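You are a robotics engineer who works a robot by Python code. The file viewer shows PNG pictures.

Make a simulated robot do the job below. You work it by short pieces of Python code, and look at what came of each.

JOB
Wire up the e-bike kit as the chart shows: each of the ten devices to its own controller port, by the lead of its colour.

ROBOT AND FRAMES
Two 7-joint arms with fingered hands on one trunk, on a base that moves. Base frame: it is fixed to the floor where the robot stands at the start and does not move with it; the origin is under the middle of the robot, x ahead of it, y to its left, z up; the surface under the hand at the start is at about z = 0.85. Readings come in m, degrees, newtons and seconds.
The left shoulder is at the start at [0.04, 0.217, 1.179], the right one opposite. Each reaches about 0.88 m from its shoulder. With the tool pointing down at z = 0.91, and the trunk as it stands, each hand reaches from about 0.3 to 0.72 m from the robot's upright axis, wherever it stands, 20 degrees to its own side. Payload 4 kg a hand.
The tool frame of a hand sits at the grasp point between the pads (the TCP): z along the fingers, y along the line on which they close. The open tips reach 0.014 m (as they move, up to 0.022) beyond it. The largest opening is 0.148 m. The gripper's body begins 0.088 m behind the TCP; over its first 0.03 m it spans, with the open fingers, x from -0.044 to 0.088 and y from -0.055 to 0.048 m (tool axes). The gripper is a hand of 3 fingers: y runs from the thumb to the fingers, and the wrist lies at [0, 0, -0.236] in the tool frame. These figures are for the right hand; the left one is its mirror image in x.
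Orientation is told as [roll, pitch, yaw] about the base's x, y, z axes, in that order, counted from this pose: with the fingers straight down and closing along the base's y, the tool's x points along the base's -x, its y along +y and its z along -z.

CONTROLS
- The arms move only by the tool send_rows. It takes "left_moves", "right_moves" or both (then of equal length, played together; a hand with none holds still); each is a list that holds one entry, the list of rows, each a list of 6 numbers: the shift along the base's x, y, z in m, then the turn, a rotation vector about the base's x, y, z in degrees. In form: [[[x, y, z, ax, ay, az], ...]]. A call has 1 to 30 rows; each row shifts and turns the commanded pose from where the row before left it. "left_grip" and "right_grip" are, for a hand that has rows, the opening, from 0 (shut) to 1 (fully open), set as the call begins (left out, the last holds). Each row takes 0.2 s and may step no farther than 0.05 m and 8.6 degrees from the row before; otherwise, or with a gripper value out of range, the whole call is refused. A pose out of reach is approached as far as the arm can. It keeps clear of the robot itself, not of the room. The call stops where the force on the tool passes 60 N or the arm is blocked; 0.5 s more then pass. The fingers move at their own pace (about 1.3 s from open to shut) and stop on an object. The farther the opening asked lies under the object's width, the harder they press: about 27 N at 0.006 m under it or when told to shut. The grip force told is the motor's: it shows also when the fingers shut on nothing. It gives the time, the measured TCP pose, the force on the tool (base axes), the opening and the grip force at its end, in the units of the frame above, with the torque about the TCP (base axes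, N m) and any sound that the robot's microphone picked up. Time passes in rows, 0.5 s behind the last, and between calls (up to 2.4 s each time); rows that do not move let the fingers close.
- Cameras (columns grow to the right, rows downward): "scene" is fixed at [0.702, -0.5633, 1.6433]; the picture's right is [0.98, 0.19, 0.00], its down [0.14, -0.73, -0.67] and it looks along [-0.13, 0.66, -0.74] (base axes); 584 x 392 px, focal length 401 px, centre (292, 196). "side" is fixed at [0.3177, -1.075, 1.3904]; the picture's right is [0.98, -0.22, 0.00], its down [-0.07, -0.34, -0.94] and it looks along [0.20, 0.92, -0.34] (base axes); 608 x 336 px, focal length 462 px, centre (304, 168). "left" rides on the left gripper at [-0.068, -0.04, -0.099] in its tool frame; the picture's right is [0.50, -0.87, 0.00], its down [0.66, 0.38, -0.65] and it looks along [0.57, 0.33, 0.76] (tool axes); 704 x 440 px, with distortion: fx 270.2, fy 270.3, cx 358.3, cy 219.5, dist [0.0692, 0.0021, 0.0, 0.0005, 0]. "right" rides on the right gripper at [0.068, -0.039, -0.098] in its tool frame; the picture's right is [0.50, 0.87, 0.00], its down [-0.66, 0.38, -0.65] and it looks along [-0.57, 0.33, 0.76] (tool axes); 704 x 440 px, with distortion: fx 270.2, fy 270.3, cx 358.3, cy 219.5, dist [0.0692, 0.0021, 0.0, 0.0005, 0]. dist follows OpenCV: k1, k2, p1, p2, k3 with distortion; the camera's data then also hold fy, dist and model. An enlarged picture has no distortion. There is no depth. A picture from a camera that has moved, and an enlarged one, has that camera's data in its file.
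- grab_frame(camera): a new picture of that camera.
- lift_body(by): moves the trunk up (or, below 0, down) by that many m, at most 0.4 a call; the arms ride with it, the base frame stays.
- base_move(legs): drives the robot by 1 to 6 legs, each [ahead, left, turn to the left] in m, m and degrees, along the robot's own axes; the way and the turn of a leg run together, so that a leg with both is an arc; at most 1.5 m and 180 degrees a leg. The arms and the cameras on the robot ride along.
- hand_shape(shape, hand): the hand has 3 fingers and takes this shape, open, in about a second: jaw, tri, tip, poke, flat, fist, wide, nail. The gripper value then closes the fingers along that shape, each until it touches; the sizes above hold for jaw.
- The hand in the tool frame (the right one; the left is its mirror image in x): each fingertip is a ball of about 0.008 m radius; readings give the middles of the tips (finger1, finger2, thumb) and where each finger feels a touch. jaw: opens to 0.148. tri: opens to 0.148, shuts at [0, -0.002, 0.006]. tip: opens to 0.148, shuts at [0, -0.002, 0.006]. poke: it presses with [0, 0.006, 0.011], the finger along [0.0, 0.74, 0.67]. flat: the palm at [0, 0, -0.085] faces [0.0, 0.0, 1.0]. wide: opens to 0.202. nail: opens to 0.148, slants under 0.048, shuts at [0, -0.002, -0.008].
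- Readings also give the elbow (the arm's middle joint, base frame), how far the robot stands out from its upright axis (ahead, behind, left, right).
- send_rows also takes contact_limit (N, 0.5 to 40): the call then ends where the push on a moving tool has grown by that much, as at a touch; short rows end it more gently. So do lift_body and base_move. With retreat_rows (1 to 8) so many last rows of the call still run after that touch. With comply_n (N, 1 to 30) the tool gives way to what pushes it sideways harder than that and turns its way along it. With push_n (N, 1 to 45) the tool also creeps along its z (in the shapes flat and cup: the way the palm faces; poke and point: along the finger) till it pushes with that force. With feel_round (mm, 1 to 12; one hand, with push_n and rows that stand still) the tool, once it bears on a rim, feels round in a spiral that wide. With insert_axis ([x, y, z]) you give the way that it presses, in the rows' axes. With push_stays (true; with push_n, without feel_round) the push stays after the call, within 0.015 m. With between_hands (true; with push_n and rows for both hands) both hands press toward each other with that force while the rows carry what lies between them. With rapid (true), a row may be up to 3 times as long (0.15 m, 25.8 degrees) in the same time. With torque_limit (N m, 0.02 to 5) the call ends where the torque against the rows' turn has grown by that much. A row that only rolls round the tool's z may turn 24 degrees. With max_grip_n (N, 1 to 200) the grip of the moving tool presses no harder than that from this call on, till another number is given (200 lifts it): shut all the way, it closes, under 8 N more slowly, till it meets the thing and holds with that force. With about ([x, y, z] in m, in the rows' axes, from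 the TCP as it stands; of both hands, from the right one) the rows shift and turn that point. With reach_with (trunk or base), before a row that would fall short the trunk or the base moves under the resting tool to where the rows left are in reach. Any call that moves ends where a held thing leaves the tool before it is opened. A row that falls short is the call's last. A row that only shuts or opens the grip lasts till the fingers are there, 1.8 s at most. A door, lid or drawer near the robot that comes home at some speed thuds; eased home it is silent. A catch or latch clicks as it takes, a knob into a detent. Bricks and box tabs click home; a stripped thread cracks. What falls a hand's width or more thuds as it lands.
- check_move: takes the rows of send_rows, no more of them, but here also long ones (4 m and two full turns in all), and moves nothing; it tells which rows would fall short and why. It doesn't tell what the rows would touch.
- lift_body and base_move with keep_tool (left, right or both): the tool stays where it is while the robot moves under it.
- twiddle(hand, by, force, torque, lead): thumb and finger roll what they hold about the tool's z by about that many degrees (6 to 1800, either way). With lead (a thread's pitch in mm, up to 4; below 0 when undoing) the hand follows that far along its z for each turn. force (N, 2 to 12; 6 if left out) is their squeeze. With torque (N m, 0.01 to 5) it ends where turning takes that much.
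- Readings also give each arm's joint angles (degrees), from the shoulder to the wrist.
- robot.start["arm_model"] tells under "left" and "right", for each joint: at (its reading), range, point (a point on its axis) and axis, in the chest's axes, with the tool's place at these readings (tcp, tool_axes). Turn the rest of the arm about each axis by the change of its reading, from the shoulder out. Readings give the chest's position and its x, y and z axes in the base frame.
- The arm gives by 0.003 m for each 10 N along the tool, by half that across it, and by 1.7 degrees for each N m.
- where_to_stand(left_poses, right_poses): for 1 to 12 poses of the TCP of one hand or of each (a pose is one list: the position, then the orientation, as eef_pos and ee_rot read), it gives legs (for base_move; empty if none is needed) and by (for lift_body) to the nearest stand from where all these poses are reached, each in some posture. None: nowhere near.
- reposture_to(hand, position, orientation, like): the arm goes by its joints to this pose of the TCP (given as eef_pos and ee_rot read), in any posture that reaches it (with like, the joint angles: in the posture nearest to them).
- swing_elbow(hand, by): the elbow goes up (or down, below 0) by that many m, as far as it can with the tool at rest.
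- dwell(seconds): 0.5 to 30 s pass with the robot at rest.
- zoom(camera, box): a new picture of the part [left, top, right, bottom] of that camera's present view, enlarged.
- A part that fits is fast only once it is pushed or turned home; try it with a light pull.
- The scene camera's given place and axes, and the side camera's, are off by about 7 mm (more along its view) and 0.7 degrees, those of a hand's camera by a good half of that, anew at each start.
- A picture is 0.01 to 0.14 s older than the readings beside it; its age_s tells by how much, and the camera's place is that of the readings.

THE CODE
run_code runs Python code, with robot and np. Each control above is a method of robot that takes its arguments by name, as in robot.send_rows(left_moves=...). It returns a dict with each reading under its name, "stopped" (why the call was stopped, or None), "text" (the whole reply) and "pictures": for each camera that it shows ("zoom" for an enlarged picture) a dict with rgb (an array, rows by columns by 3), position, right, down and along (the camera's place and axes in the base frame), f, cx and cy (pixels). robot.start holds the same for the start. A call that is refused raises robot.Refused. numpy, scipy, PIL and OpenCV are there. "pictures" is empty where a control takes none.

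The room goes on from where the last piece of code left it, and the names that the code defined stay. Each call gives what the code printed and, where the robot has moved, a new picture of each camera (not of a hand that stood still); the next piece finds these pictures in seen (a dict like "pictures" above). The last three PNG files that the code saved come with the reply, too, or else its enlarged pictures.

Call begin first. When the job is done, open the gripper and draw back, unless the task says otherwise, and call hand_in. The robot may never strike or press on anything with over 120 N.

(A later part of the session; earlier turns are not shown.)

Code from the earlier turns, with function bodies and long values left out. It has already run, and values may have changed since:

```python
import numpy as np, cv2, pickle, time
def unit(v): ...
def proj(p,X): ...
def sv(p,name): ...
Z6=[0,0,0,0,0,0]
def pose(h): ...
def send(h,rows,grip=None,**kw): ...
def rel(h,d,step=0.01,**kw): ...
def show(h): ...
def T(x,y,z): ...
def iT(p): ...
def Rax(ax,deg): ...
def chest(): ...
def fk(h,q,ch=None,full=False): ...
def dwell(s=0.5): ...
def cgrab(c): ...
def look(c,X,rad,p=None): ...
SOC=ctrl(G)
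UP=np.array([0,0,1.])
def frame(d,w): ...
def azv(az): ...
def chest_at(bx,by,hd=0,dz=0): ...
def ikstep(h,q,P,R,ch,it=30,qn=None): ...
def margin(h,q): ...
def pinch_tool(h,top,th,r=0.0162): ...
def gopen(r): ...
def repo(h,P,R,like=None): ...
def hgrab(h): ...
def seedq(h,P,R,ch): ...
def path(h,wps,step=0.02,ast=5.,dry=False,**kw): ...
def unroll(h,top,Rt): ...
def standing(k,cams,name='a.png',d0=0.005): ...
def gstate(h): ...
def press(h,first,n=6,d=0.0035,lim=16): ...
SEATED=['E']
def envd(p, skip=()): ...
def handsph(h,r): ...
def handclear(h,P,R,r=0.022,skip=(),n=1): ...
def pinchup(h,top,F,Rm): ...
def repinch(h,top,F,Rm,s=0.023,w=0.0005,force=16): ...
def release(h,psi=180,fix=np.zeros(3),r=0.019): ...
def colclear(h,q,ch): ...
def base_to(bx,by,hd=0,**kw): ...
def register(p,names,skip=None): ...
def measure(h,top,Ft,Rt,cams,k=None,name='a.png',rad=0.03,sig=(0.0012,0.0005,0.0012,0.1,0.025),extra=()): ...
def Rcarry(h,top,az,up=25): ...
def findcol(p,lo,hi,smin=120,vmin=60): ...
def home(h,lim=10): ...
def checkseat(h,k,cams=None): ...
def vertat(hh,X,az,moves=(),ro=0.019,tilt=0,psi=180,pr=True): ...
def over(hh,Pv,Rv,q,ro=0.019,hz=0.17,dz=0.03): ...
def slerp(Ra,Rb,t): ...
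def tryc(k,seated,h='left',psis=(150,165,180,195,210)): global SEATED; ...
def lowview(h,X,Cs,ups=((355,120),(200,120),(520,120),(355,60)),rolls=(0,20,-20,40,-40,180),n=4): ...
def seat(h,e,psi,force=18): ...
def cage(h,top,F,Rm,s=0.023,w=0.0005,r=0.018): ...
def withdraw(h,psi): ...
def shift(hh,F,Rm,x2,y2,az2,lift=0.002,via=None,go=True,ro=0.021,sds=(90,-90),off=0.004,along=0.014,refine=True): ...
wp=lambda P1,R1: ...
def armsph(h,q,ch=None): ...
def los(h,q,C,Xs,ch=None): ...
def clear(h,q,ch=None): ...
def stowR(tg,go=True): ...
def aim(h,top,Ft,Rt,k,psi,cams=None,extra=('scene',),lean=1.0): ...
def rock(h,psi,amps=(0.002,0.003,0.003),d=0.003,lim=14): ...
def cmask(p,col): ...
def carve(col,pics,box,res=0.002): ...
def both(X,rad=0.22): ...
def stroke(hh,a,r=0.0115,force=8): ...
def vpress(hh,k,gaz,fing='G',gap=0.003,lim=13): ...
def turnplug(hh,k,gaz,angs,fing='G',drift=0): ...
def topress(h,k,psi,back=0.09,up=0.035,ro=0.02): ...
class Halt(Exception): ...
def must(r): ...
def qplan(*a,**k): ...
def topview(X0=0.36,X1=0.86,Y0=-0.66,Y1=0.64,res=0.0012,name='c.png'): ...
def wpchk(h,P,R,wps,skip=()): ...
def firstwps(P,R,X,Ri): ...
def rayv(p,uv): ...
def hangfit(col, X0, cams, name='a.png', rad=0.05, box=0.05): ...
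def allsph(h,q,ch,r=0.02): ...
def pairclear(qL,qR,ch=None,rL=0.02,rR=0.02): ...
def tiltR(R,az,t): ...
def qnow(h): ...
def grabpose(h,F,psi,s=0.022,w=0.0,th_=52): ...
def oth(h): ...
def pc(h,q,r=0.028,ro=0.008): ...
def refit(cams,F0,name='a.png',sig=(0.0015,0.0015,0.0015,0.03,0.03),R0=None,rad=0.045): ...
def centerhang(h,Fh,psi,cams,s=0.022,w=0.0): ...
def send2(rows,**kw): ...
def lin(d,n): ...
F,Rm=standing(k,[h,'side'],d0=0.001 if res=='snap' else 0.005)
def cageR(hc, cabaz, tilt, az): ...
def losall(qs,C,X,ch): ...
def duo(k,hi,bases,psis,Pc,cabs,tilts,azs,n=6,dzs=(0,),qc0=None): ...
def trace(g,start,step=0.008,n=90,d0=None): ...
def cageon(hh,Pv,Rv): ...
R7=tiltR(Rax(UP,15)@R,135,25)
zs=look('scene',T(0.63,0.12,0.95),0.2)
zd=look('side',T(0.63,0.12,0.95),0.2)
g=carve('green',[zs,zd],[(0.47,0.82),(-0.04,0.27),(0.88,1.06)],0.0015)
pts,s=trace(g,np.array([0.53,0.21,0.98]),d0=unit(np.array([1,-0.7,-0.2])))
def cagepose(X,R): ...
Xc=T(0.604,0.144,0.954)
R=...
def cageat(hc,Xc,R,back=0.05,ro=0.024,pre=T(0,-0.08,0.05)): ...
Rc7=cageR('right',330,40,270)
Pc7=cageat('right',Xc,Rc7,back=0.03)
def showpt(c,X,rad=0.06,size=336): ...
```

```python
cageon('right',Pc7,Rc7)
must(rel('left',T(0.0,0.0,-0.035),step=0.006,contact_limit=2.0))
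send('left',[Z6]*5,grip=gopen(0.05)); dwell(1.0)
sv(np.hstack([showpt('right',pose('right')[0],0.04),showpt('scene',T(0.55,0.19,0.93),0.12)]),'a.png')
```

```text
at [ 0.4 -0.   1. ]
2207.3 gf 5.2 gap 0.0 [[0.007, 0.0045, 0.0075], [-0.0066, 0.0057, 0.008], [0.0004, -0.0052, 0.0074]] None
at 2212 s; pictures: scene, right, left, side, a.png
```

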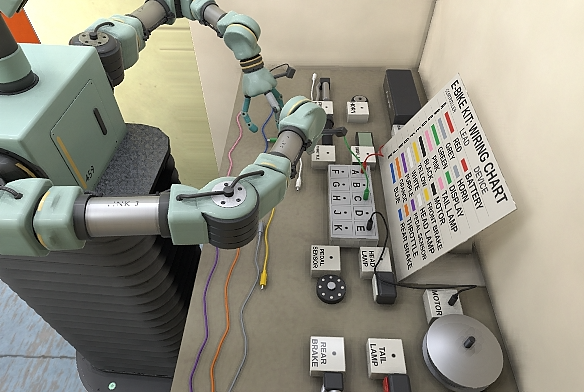

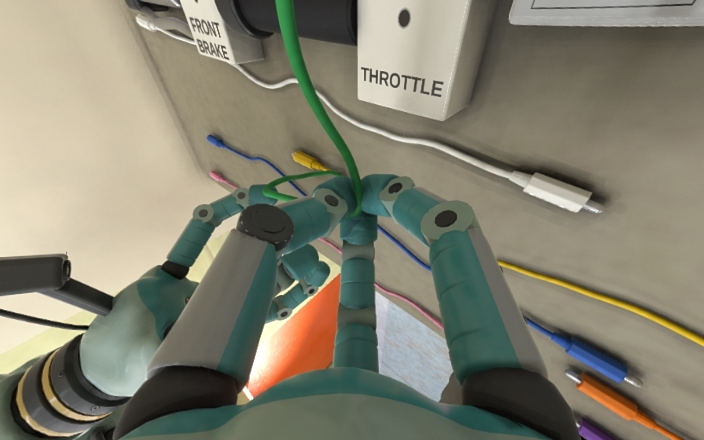

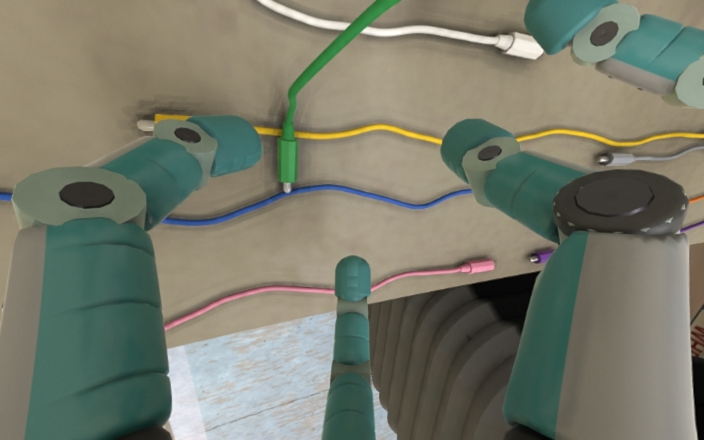

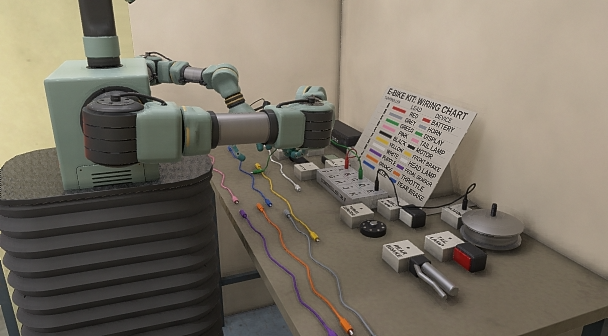

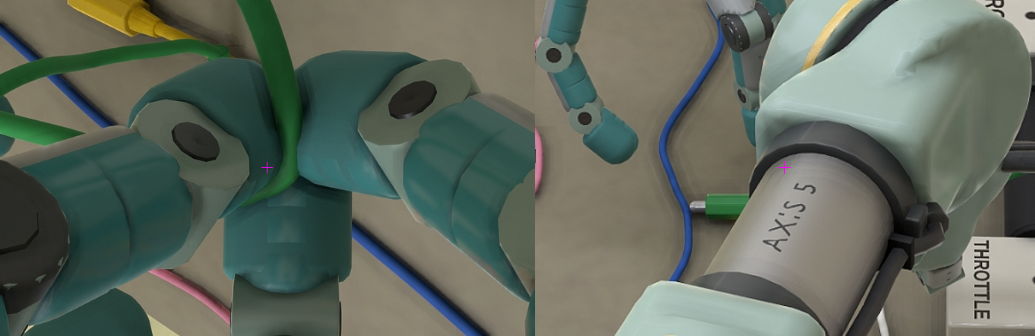

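```python
must(rel('left',T(-0.04,0.03,0.09),step=0.012,contact_limit=2.5))
send('left',[Z6],grip=gopen(0.028))
must(path('right',[(T(0.61,0.12,1.06),Rc7),(T(0.66,0.06,1.13),Rc7),(T(0.73,0.02,1.135),Rc7)],step=0.008,contact_limit=2.0)); dwell(1.0)
nb=(0.1,0.06,5); ch=chest_at(*nb)
Pg,Rg=grabpose('left',SOC['DISP']+0.04*UP,162); qg=seedq('left',Pg,Rg,ch)
for off in ((0.17,0.10),(0.2,0.13),(0.14,0.08)):
    q0,e_=ikstep('left',qg,Pg+off[0]*azv(162)+off[1]*UP,Rg,ch); P_,R_=fk('left',q0,chest())[:2]
    print(q0.round(0),clear('left',q0,ch),iT(P_),pc('left',q0))
sv(both(T(0.70,0.06,1.0),0.2),'a.png'); show('right')
```

```text
sim [103. -13. -87.  13. -82. 102. -66.] 0.001 10 (0.207, 'back')
[ 105.   42.  -99.  124. -136.   78. -136.] (0.024, 'wall') [ 0.6267 -0.001   1.0436] (0.062, 'f1k2', 'f2k1')
[ 110.   45.  -97.  129. -133.   82. -136.] (0.011, 'wall') [0.5998 0.0121 1.0737] (0.075, 'f1l2', 'f2k1')
[ 102.   39. -100.  119. -138.   76. -137.] (0.039, 'wall') [ 0.6535 -0.0142  1.0235] (0.056, 'f1l1', 'f2k1')
right p [0.72, 0.1374, 1.1361] rpy [-35.8, -18.3, 164.9] F [0.2, 1.2, -0.4] gap 0.0 gf 5.3 q [102.9, -9.8, -86.5, 20.5, -82.3, 98.4, -60.4] elb [0.5047, -0.1536, 1.2616]
at 2234 s; pictures: scene, right, left, side, a.png
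```

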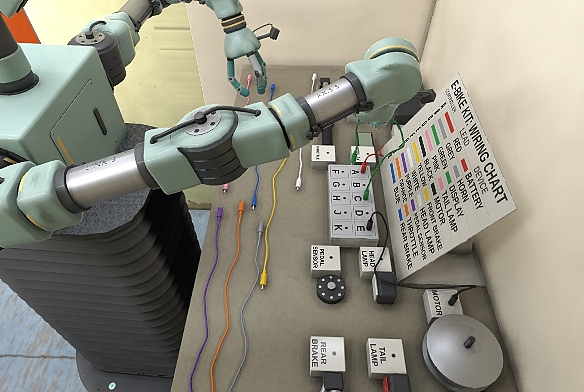

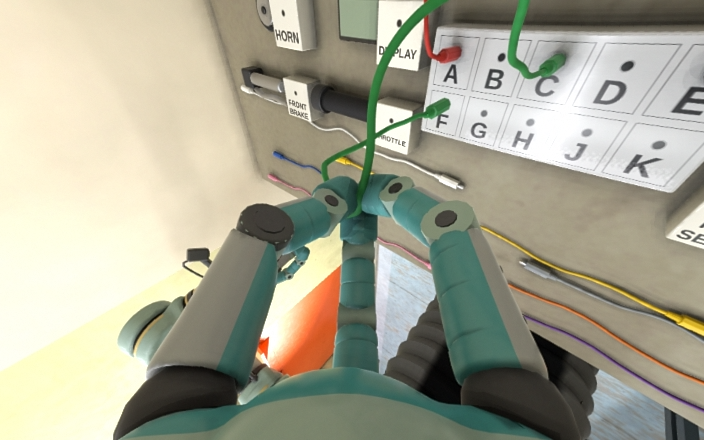

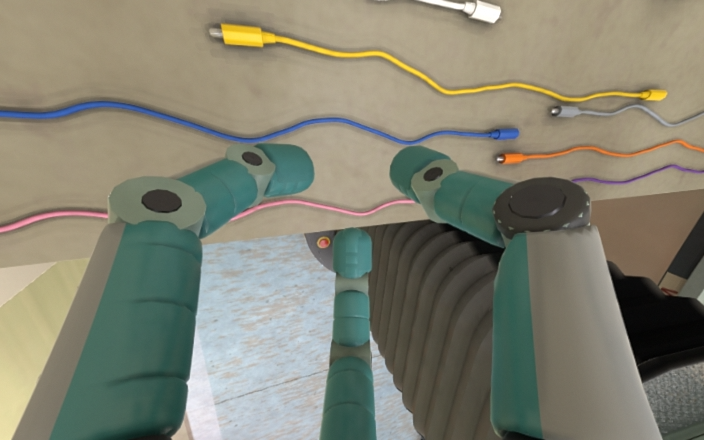

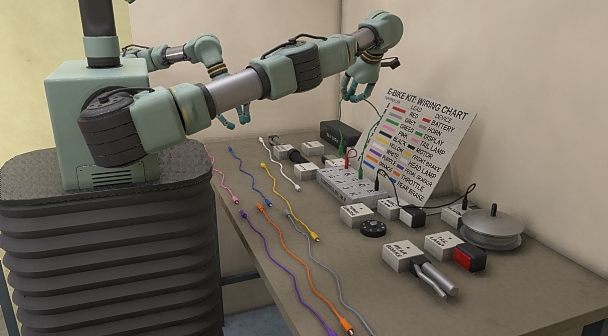

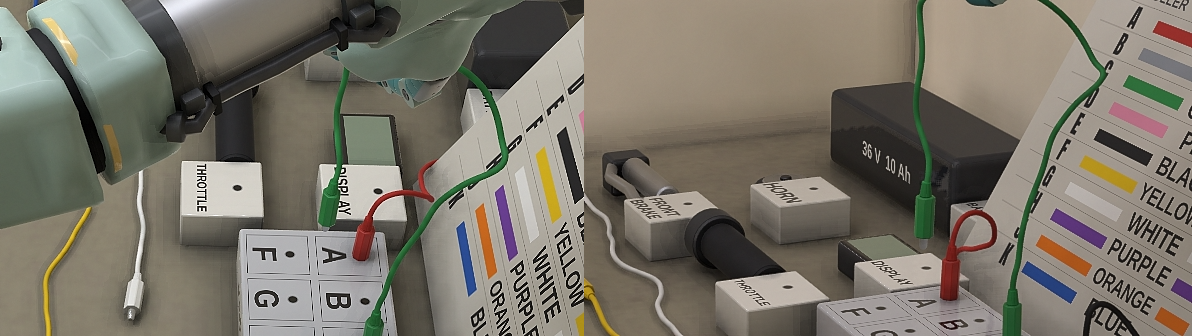

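```python
Fh,Rh=hangfit('green',T(0.71,0.06,0.95),['scene','side','right'])
Pr,Rr=pose('right'); hoff=Fh-Pr; print('hoff',iT(hoff))
for nb in [(0.1,0.0,0),(0.1,0.0,8),(0.1,0.03,0),(0.1,0.03,5),(0.1,0.06,-3)]:
    ch=chest_at(*nb); Pg,Rg=grabpose('left',SOC['DISP']+0.04*UP,162); qg=seedq('left',Pg,Rg,ch)
    q0,e_=ikstep('left',qg,Pg+0.14*azv(162)+0.08*UP,Rg,ch)
    out=[]
    for ca,t,az in ((320,50,240),(320,50,220)):
        R=cageR('right',ca,t,az); q,e_=ikstep('right',qnow('right'),SOC['DISP']+0.04*UP-hoff,R,ch,60); out.append((q.astype(int).tolist(),round(e_,3),pairclear(qg,q,ch,0.028,0.008)))
    print(nb,qg.astype(int).tolist(),clear('left',q0,ch),clear('left',qnow('left'),ch),out)
```

```text
carve 1370 [0.7288 0.0631 0.9485]
hang face [0.729  0.0627 0.9484] d [-0.018  0.012 -1.   ] 297 [97, 134, 84]
hoff [-0.0037  0.0422 -0.1877]
(0.1, 0.0, 0) [97, 35, -112, 89, -126, 50, -142] (0.059, 'wall') (-0.032, 'wall') [([97, 6, -88, 56, -89, 55, -17], np.float64(0.0), (0.059, 'palm', 'f2k1')), ([105, 5, -101, 69, -109, 48, 10], np.float64(0.0), (0.052, 'palm', 'f2k2'))]
(0.1, 0.0, 8) [102, 20, -122, 80, -112, 39, -143] (0.09, 'wall') (-0.033, 'wall') [([98, 19, -90, 69, -95, 53, -6], np.float64(0.0), (0.059, 'palm', 'f2k1')), ([106, 17, -102, 79, -117, 51, 19], np.float64(0.0), (0.052, 'palm', 'f2k2'))]
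(0.1, 0.03, 0) [98, 31, -112, 89, -127, 51, -138] (0.051, 'wall') (-0.062, 'wall') [([97, 10, -87, 60, -89, 55, -18], np.float64(0.0), (0.059, 'palm', 'f2k1')), ([105, 10, -100, 73, -110, 48, 9], np.float64(0.0), (0.052, 'palm', 'f2k2'))]
(0.1, 0.03, 5) [88, 26, -96, 83, -132, 61, -151] (0.047, 'wall') (-0.064, 'wall') [([98, 18, -88, 68, -92, 54, -11], np.float64(0.0), (0.059, 'palm', 'f2k1')), ([105, 17, -101, 79, -115, 50, 15], np.float64(0.0), (0.052, 'palm', 'f2k2'))]
(0.1, 0.06, -3) [99, 31, -113, 91, -131, 54, -133] (0.04, 'wall') (-0.088, 'wall') [([96, 9, -86, 58, -87, 57, -23], np.float64(0.0), (0.059, 'palm', 'f2k1')), ([104, 10, -99, 72, -107, 48, 4], np.float64(0.0), (0.052, 'palm', 'f2k2'))]
at 2234 s; pictures: a.png
```

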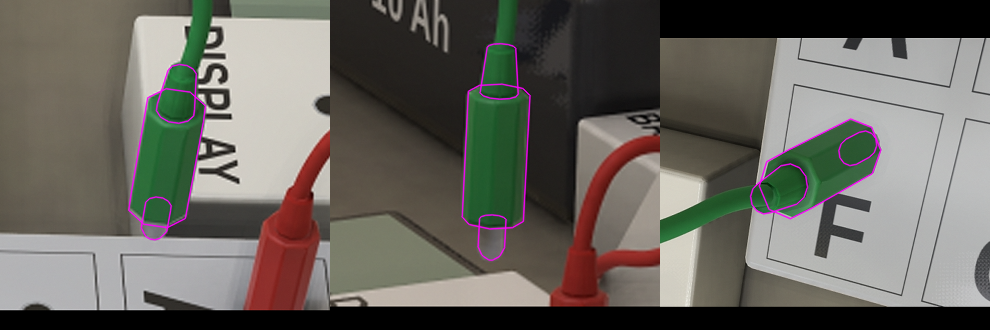

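```python
h='left';k='DISP';psi=162
Pg,Rg=grabpose(h,SOC[k]+0.04*UP,psi); P0=Pg+0.15*azv(psi)+0.08*UP
qg=seedq(h,Pg,Rg,chest()); q0,e_=ikstep(h,qg,P0,Rg,chest()); print(q0.round(0),clear(h,q0),pc(h,q0))
must(path(h,[(T(0.53,0.24,1.05),slerp(pose(h)[1],Rg,0.6)),(P0,Rg)],step=0.02,ast=6)); show(h)
ch=chest_at(0.1,0,0); q1,e_=ikstep(h,qnow(h),P0,Rg,ch); print(q1.round(0),clear(h,q1,ch)); assert clear(h,q1,ch)[0]>0.03
r=base_to(0.1,0.0,0,keep_tool='both'); show('left'); show('right')
```

```text
[ 123.   70. -124.  122. -123.   61. -154.] (0.097, 'wall') (0.172, 'f2k2', 'f2tip')
sim [  90.   73.  -83.  122. -130.   77. -164.] 0.0 8 (0.074, 'wall')
left p [0.589, 0.3097, 1.0272] rpy [38.1, -0.3, -98.4] F [0.4, 0.7, -0.4] gap 0.0388 gf 0.1 q [86.3, 72.9, -78.4, 122.9, -131.7, 78.4, -163.3] elb [0.222, 0.4982, 1.179]
[  89.   56.  -82.  124. -141.   85. -151.] (0.046, 'wall')
base [ 0.0969 -0.0022 -0.1   ]
left p [0.5895, 0.3098, 1.0264] rpy [38.0, -0.4, -98.7] F [-0.4, 0.0, 0.0] gap 0.0388 gf 0.1 q [89.2, 56.7, -81.8, 126.0, -141.4, 86.3, -150.3] elb [0.2787, 0.5553, 1.1844]
right p [0.7189, 0.1349, 1.1346] rpy [-36.0, -18.6, 164.8] F [-0.1, -0.4, -1.1] gap 0.0 gf 5.6 q [101.6, 13.8, -85.4, 50.8, -82.5, 92.1, -49.3] elb [0.5287, -0.1935, 1.2569]
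at 2244 s; pictures: scene, left, side
```

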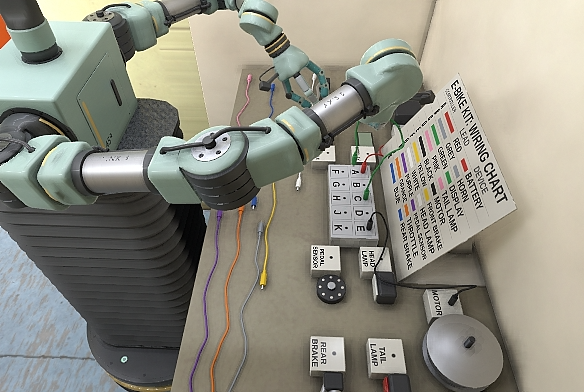

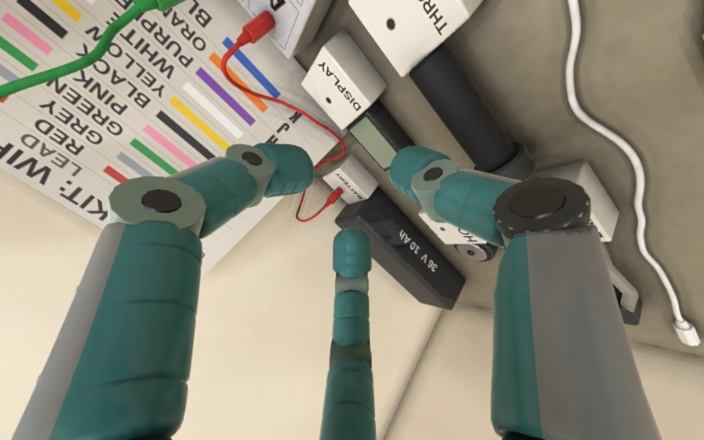

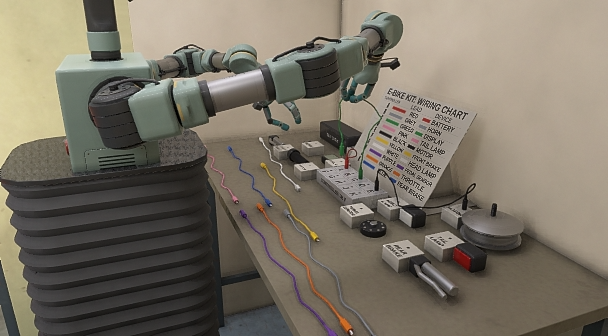

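```python
Rc8=cageR('right',325,47,250)
must(path('right',[(T(0.735,0.11,1.135),slerp(Rc7,Rc8,0.6)),(SOC[k]+0.04*UP-hoff+T(-0.008,0.003,0),Rc8)],step=0.008,ast=3,contact_limit=2.0)); dwell(1.5)
Fh,Rh=hangfit('green',SOC[k]+0.04*UP,['left','side','right'])
sv(showpt('side',T(0.77,0.1,1.0),0.2),'b.png')
```

```text
sim [ 96.   3. -82.  46. -88.  68. -34.] 0.0001 26 (0.214, 'back')
carve 855 [0.7803 0.1659 0.925 ]
hang face [0.7821 0.1665 0.9236] d [ 0.002 -0.001 -1.   ] 230 [98, 138, 15]
at 2254 s; pictures: scene, right, side, a.png, b.png
```

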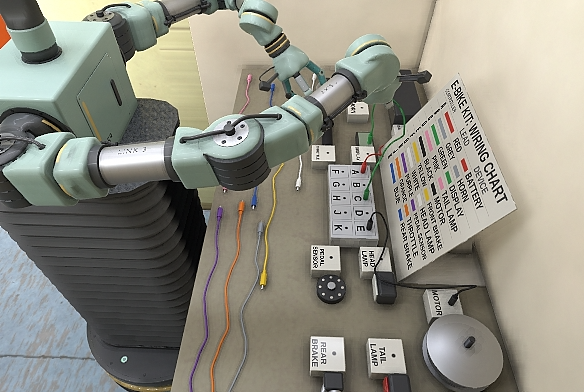

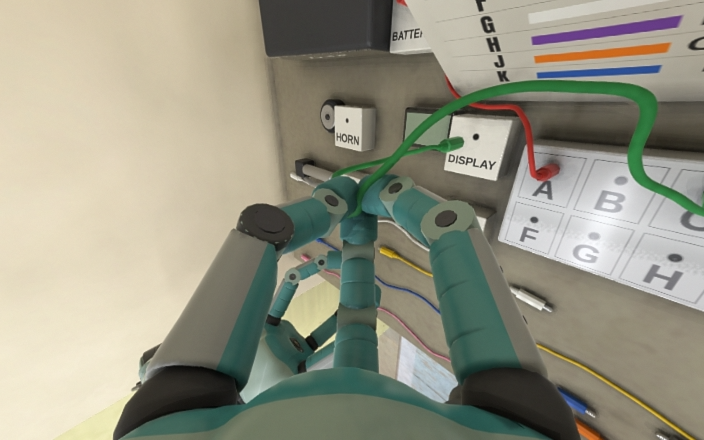

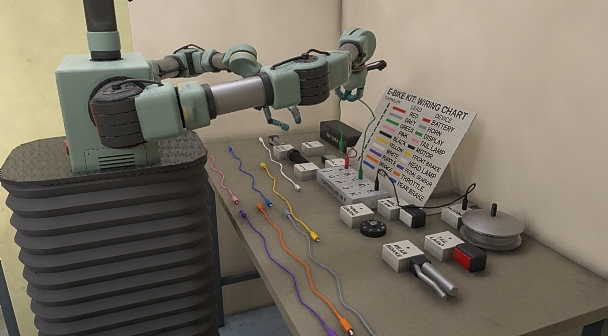

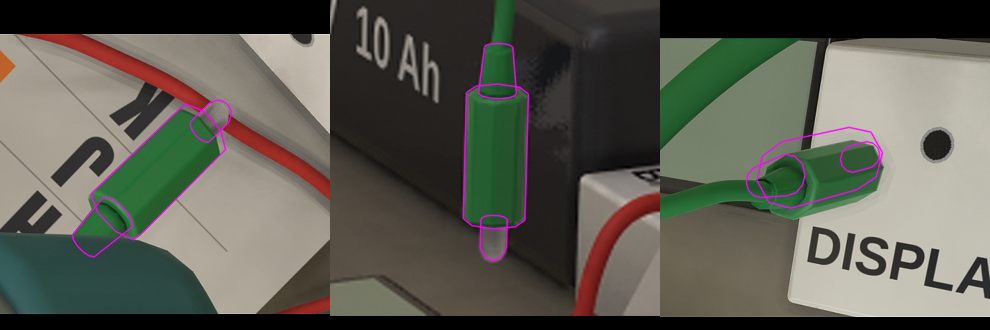

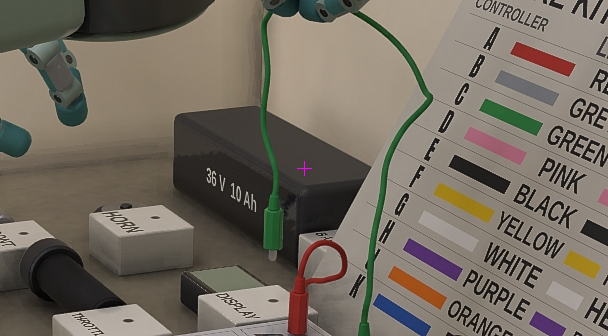

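```python
def approach(h,Fh,psi,cams,w=-0.0035):
    Pg,Rg=grabpose(h,Fh,psi); q,e_=ikstep(h,qnow(h),Pg,Rg,chest()); print('pair',pc(h,q),handclear(h,Pg,Rg,0.028)); assert pc(h,q)[0]>0.025
    send(h,[Z6],grip=gopen(0.028))
    must(path(h,[(Pg+0.06*azv(psi)+0.008*UP,Rg),(Pg+0.03*azv(psi),Rg)],step=0.012,contact_limit=3))
    must(rel(h,-0.025*azv(psi),step=0.005,contact_limit=3)); dwell()
    Fh,Rh=refit(cams,Fh)
    return centerhang(h,Fh,psi,cams,w=w)
def shut(h,Fh,cams):
    rr=send(h,[Z6]*6,grip=gopen(0.0095),max_grip_n=14); gstate(h)
    F,Rm=refit(cams,Fh,sig=(0.002,0.002,0.002,0.12,0.08),name='b.png')
    p,Pc,Rc=hgrab(h); print('pinch-plug',(iT(Pc+Rc@pinch_tool(h,'T',52)-F)*1000).round(1))
    return F,Rc.T@(F-Pc),unroll(h,'T',Rc.T@Rm)
Fh=approach(h,Fh,psi,[h,'side'])
F,Ft,Rt=shut(h,Fh,[h,'side'])
```

```text
pair (0.061, 'palm', 'f2k1') (0.0299, 'Ttip', 'DISP')
sim [  84.   42.  -91.   98. -140.   68. -151.] 0.0001 20 (0.093, 'wall')
face [0.7825 0.1652 0.9247] d [ 0.011  0.003 -1.   ] 185 [123, 58]
e [ 6.9 -3.2 -0.9]
face [0.7819 0.1644 0.9241] d [ 0.007 -0.003 -1.   ] 168 [89, 84]
e [-1.9  0.   0.2]
face [0.7822 0.1649 0.9239] d [ 0.011  0.003 -1.   ] 183 [115, 68]
e [ 2.  -0.3  0.8]
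2270.4 gf 13.8 gap 0.0121 [[-0.0107, 0.0047, 0.0054], [0.0114, 0.0044, 0.0057], [-0.0001, -0.0079, 0.0033]] [[-0.006, 0.0043, 0.0044], [0.0078, 0.0054, 0.005], [-0.0003, -0.004, 0.0063]]
face [0.782  0.1652 0.9237] d [ 0.037 -0.019 -0.999] 85 [44, 51]
pinch-plug [ 1.6 -1.2 21.6]
at 2270 s; pictures: scene, left, side, a.png, b.png
```

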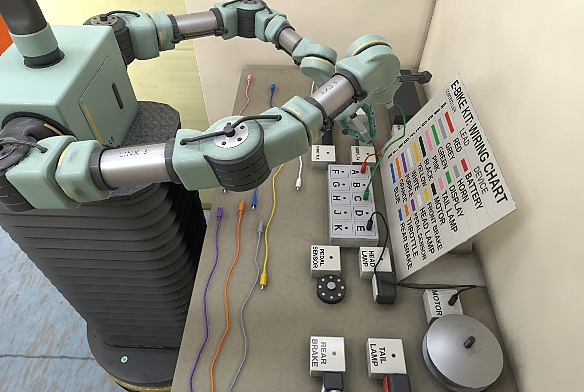

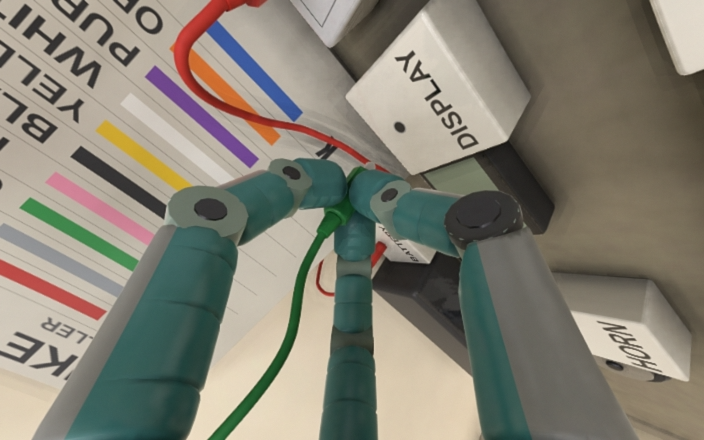

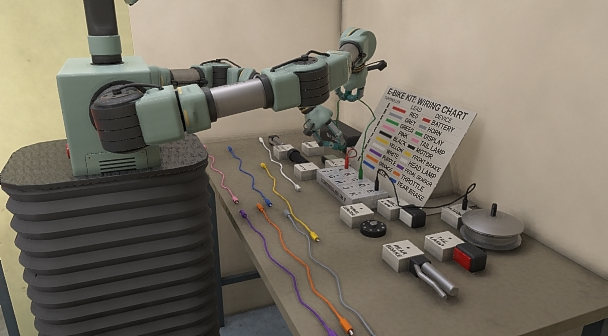

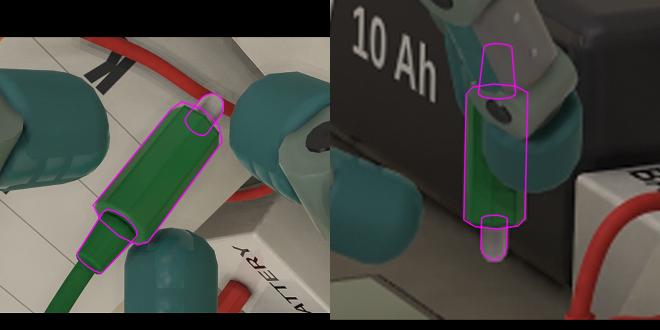

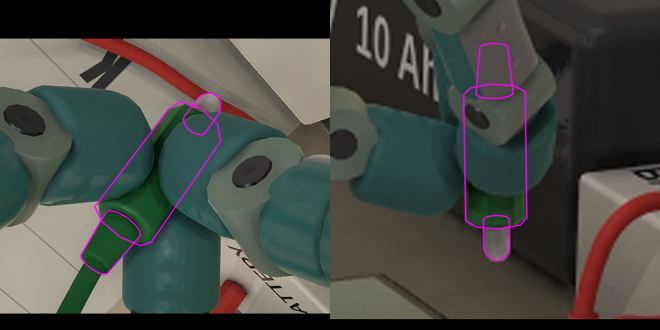

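```python
def down_aim(h,k,psi,F,Ft,Rt,cams=None,follow=None):
    d=SOC[k]+0.022*UP-F; fo=SOC[k]-F-0.006*UP if follow is None else follow
    n=max(3,int(np.ceil(np.linalg.norm(d)/0.012)))
    must(send2({h:lin(d,n)+[Z6],oth(h):lin(fo,n+1)}))
    e,Ft,Rt=aim(h,'T',Ft+0.002*Rt[:,2],Rt,k,psi,cams=cams,extra=(),lean=0.0); print('e',(iT(e)*1000).round(1)); return e,Ft,Rt
e,Ft,Rt=down_aim(h,k,psi,F,Ft,Rt)
```

```text
2271.7 d [ 0.039 -0.02  -0.999] x [-0.  -1.  -0.7  0.1  0.1] score 74 [41, 51] | theta 55 pinch [-20.6   0.2   0.5] | tip-hole [ 0.7 -1.5 13.8] [(1, [-0.1, -0.8, -0.3]), (1, [0.1, -0.1, -0.1])]
2272.5 d [ 0.076  0.003 -0.997] x [ 0.1 -0.7  0.1  3.8 -1.5] score 56 [40, 41] | theta 58 pinch [-20.7  -0.    0.4] | tip-hole [ 0.7 -0.4  8.1] [(1, [0.2, -0.6, 0.0]), (1, [-0.1, -0.1, -0.3])]
2273.4 d [-0.016  0.003 -1.   ] x [-0.4 -0.3  0.8 -0.9 -0.5] score 59 [38, 41] | theta 58 pinch [-20.3  -0.5  -0.3] | tip-hole [-0.   0.2  3.2] [(1, [-0.6, -2.0, -1.2]), (1, [-0.2, 0.1, -0.0])]
e [ 0.  -0.2 -3.4]
at 2273 s; pictures: scene, right, left, side, a.png
```

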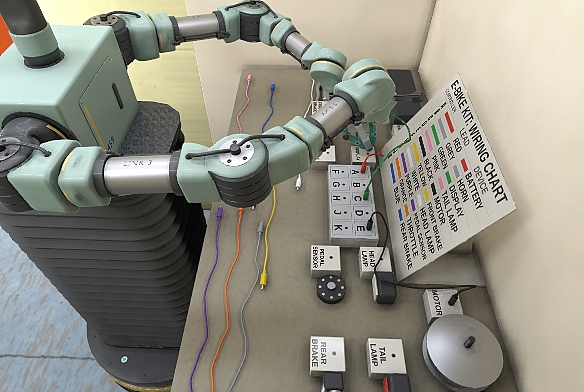

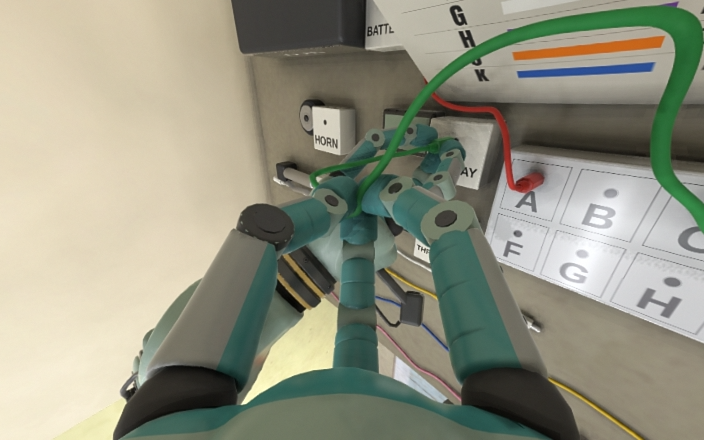

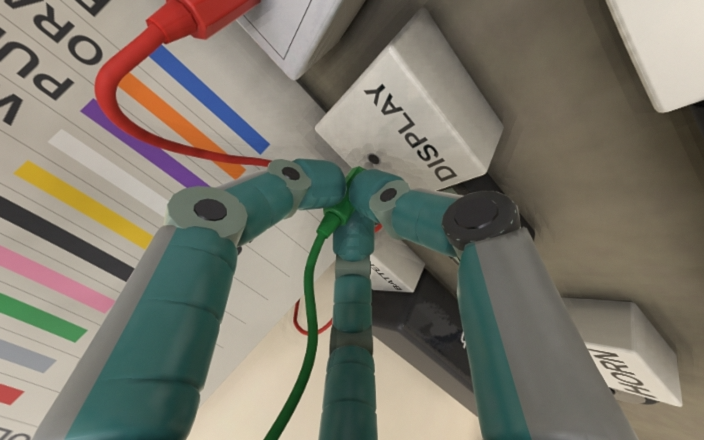

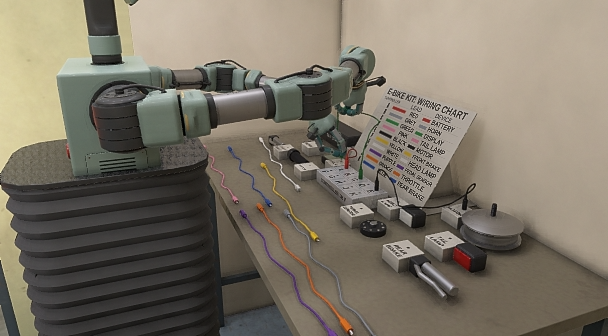

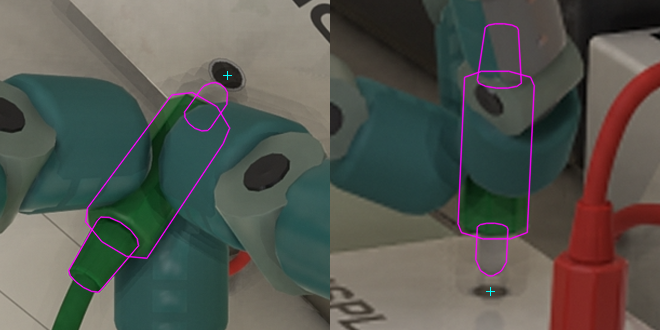

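```python
def pinin(h,k,e,cams):
    rows=[[float(e[0]),float(e[1]),float(e[2]+0.0025),0,0,0],Z6]+[[0,0,-0.0021,0,0,0]]*3+[Z6]
    r=send(h,rows); print('pin in F',iT(r[h+'_force']).round(1),r.get(h+'_touch') is not None)
    F,Rm=standing(k,cams,name='c.png'); d=F-SOC[k]
    if np.hypot(d[0],d[1])>0.0016 or d[2]>0.0066 or r.get(h+'_touch') is None: raise Halt()
    return F,Rm
def deep(h,k,psi,cams,w=-0.003):
    Rup=frame(-UP,azv(psi)); F5=SOC[k]+0.005*UP
    cage(h,'T',F5,Rup,s=0.023,w=w,r=0.018); send(h,[Z6])
    F,Rm=standing(k,cams,name='b.png'); d=F-SOC[k]
    if np.hypot(d[0],d[1])>0.002 or d[2]>0.007: raise Halt()
    repinch(h,'T',F5,Rup,s=0.023,w=w,force=16)
    F,Rm=standing(k,cams); return F,Rm
def pushhome(h,k,psi,cams,Rm):
    res=press(h,Rm[:,0]*np.array([1,1,0])*0.028,n=5,lim=15); print(res)
    if res=='snap': home(h)
    F,Rm=standing(k,cams,d0=0.001 if res=='snap' else 0.005); return res,F,Rm
cams=[h,'side']
F,Rm=pinin(h,k,e,cams); F,Rm=deep(h,k,psi,cams); res,F,Rm=pushhome(h,k,psi,cams,Rm)
```

```text
pin in F [0.4 0.4 2.1] True
reg [None, None]
DISP face-hole mm [0.6 1.4 7. ] d [-0.055 -0.026 -0.998] 50 [36, 40]
Traceback (most recent call last):
  File "code269", line 19, in <module>
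    F,Rm=pinin(h,k,e,cams); F,Rm=deep(h,k,psi,cams); res,F,Rm=pushhome(h,k,psi,cams,Rm)
         ~~~~~^^^^^^^^^^^^
  File "code269", line 5, in pinin
    if np.hypot(d[0],d[1])>0.0016 or d[2]>0.0066 or r.get(h+'_touch') is None: raise Halt()
                                                                               ^^^^^^^^^^^^
Halt
at 2275 s; pictures: scene, left, side, c.png
```

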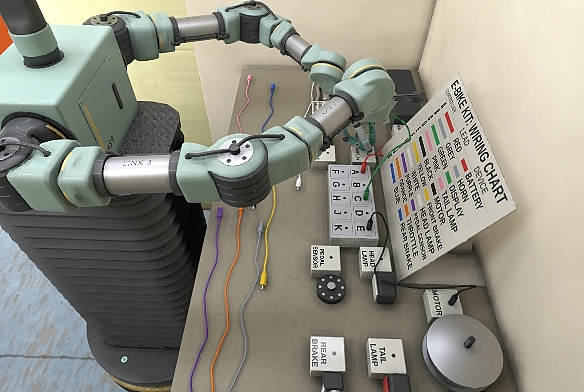

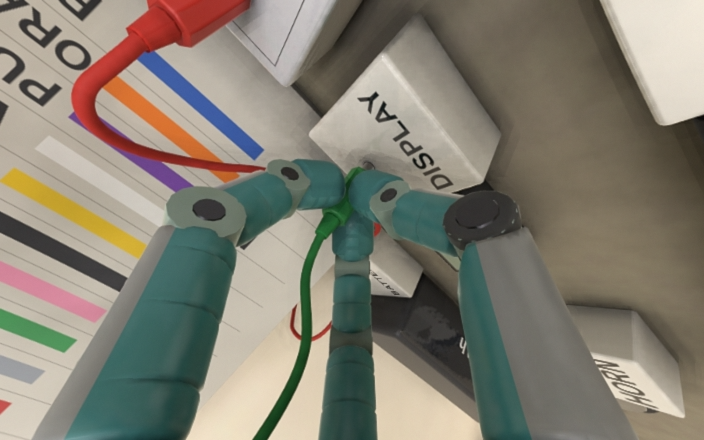

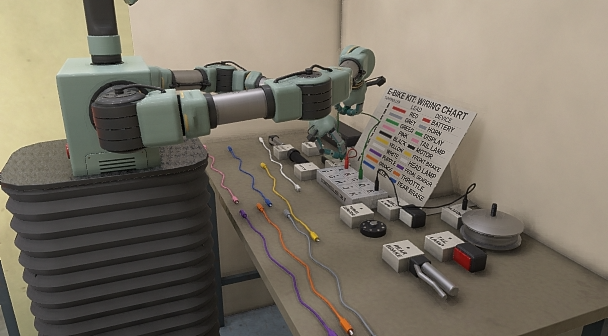

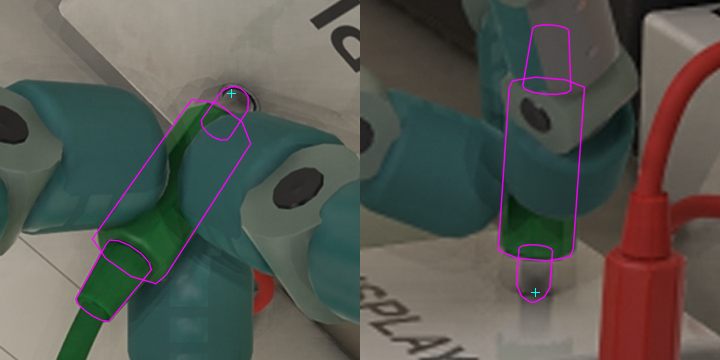

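```python
Rup=frame(-UP,azv(psi)); F5=SOC[k]+0.005*UP
send(h,[[0,0,-0.001,0,0,0]])
cage(h,'T',F5,Rup,s=0.023,w=-0.003,r=0.018); dwell()
F,Rm=standing(k,cams,name='b.png')
sv(np.hstack([showpt(h,SOC[k],0.02),showpt('side',SOC[k],0.03)]),'a.png')
```

```text
move [ 3.5 -2.2  1.6]
[ 0.5 -0.1  0.4] None [[-0.0167, 0.0088, 0.0064], [0.0146, 0.0087, 0.0046], [0.0006, -0.0184, 0.0048]]
reg [None, None]
DISP face-hole mm [1.3 1.2 6.6] d [-0.078  0.005 -0.997] 118 [79, 75]
at 2278 s; pictures: scene, left, side, b.png, a.png
```

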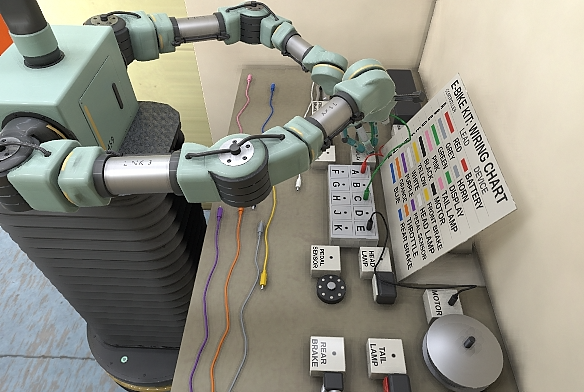

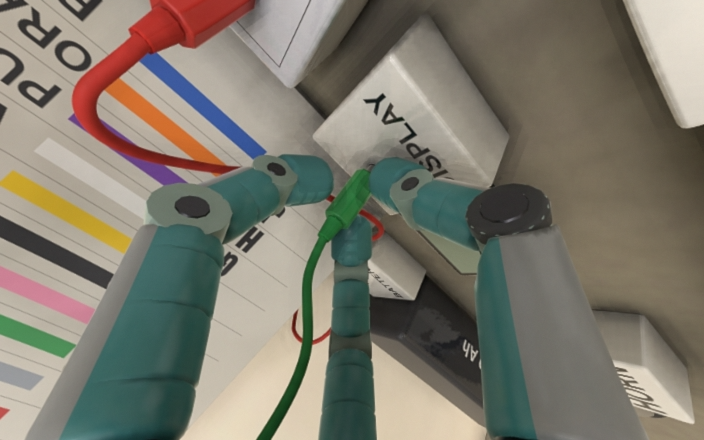

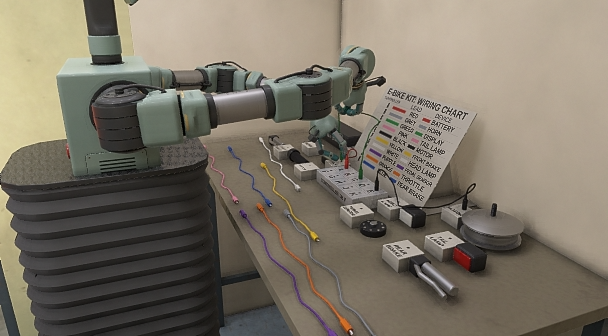

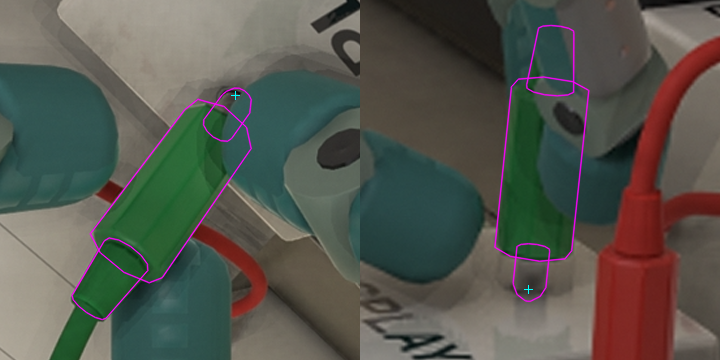

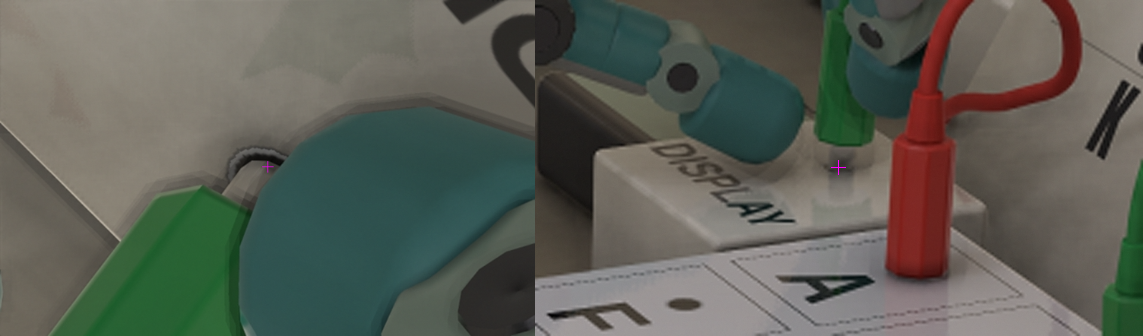

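```python
F5=SOC[k]+T(0.0005,0.0005,0.0058)
repinch(h,'T',F5,Rup,s=0.023,w=-0.003,force=16)
F,Rm=standing(k,cams); res,F,Rm=pushhome(h,k,psi,cams,Rm)
```

```text
move [ 1.2 -0.3  2.9]
2280.3 gf 14.6 gap 0.0121 [[-0.0111, 0.0054, 0.0047], [0.0121, 0.0059, 0.0049], [0.0002, -0.0123, 0.0045]] [[-0.0056, 0.0032, 0.0033], [0.0066, 0.0037, 0.0037], [-0.0002, -0.0066, 0.008]]
[-1.1259  0.3039 -0.02  ]
reg [None, None]
DISP face-hole mm [0.8 1.1 6.9] d [-0.052 -0.014 -0.999] 64 [41, 46]
2281.5 [0.7778 0.1654 0.9149] F [-1.2  0.9  3.7] gf 15.9 [[-0.0058, 0.0038, 0.0038], [0.0074, 0.0051, 0.0042], [0.0002, -0.0065, 0.0073]]
2282.5 [0.7783 0.1659 0.9108] F [0.2 2.  6.8] gf 15.8 [[-0.0064, 0.0049, 0.0041], [0.0072, 0.0063, 0.0036], [-0.0009, -0.0062, 0.0072]]
2283.2 [0.7791 0.1657 0.9103] F [-1.8  1.7  8.7] gf 16.0 [[-0.0052, 0.0046, 0.0046], [0.0071, 0.0061, 0.0041], [-0.0001, -0.0053, 0.007]]
2283.9 [0.7777 0.1646 0.9096] F [-1.7  2.5 12.2] gf 16.4 [[-0.005, 0.0056, 0.0046], [0.0071, 0.0067, 0.0037], [-0.0001, -0.0066, 0.0077]]
  >> heard: snap
2284.6 [0.7782 0.1655 0.9058] F [-4.8  3.2 12.4] gf 16.7 [[-0.0057, 0.0066, 0.0034], [0.0068, 0.0059, 0.0046], [0.0004, -0.0064, 0.0076]]
snap
home [0.7784 0.1656 0.9038] [-5.4  3.  14.8] True
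reg [None, None]
DISP face-hole mm [-0.1 -0.3  0.2] d [-0.042  0.031 -0.999] 48 [29, 27]
at 2285 s; pictures: scene, left, side, a.png
```

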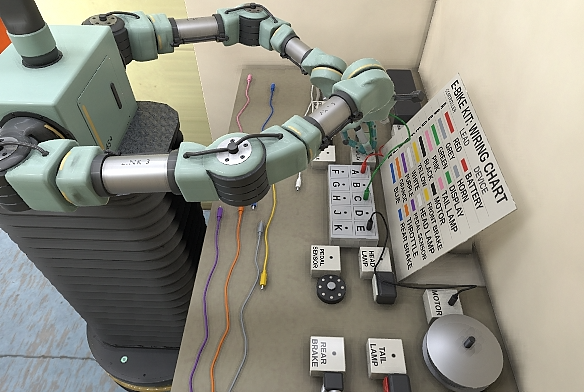

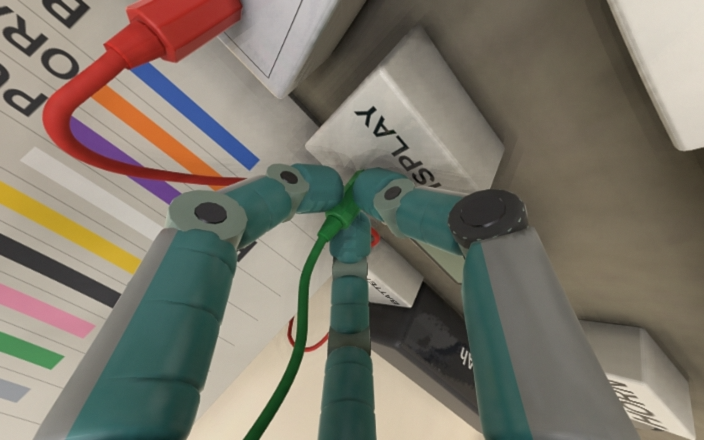

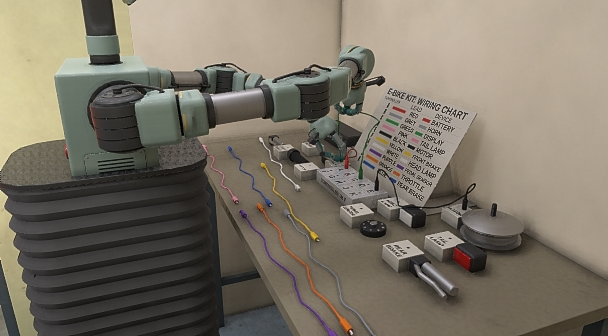

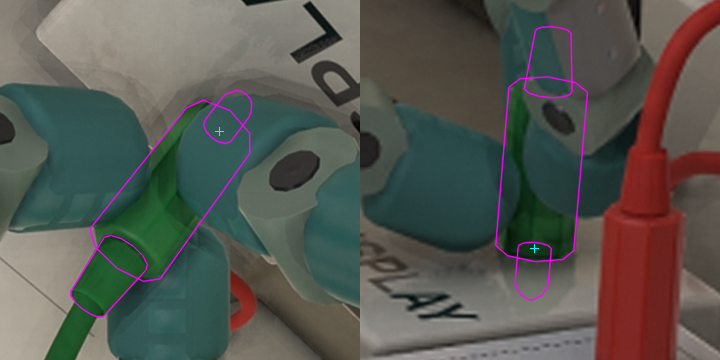

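```python
def letgo(h,k,psi,cams,r=0.024):
    release(h,psi,fix=0.001*azv(psi),r=r); F,Rm=checkseat(h,k,cams)
    if k not in SEATED: SEATED.append(k)
    return F
def backoff(h,psi,d=0.08,up=0.08):
    must(rel(h,0.06*azv(psi)+0.025*UP,step=0.008,contact_limit=2.5))
    must(rel(h,d*azv(psi)+up*UP,step=0.015,contact_limit=3)); dwell()
letgo(h,k,psi,cams); backoff(h,psi,0.06,0.06)
print(envd(T(0.9,0.09,1.06)))
for P_ in (T(0.84,0.09,1.04),T(0.83,0.09,1.05)): print(handclear('right',P_,Rc8,0.045),clear('right',ikstep('right',qnow('right'),P_,Rc8,chest())[0]))
sv(showpt('side',T(0.77,0.1,1.0),0.2),'b.png')
```

```text
unloaded [-2.3  1.7  6.6]
[1.8 0.  4.2] [None, None, [0.0037, -0.025, 0.0151]]
DISP face-hole mm [0.3 0.7 0.1] d [ 0.027  0.009 -1.   ] 139 [106, 49]
(np.float64(0.06218809904899078), 'chart')
(0.0319, 'f1tip', 'chart') (0.153, 'chart')
(0.0456, 'f1tip', 'chart') (0.159, 'chart')
at 2298 s; pictures: scene, left, side, a.png, b.png
```

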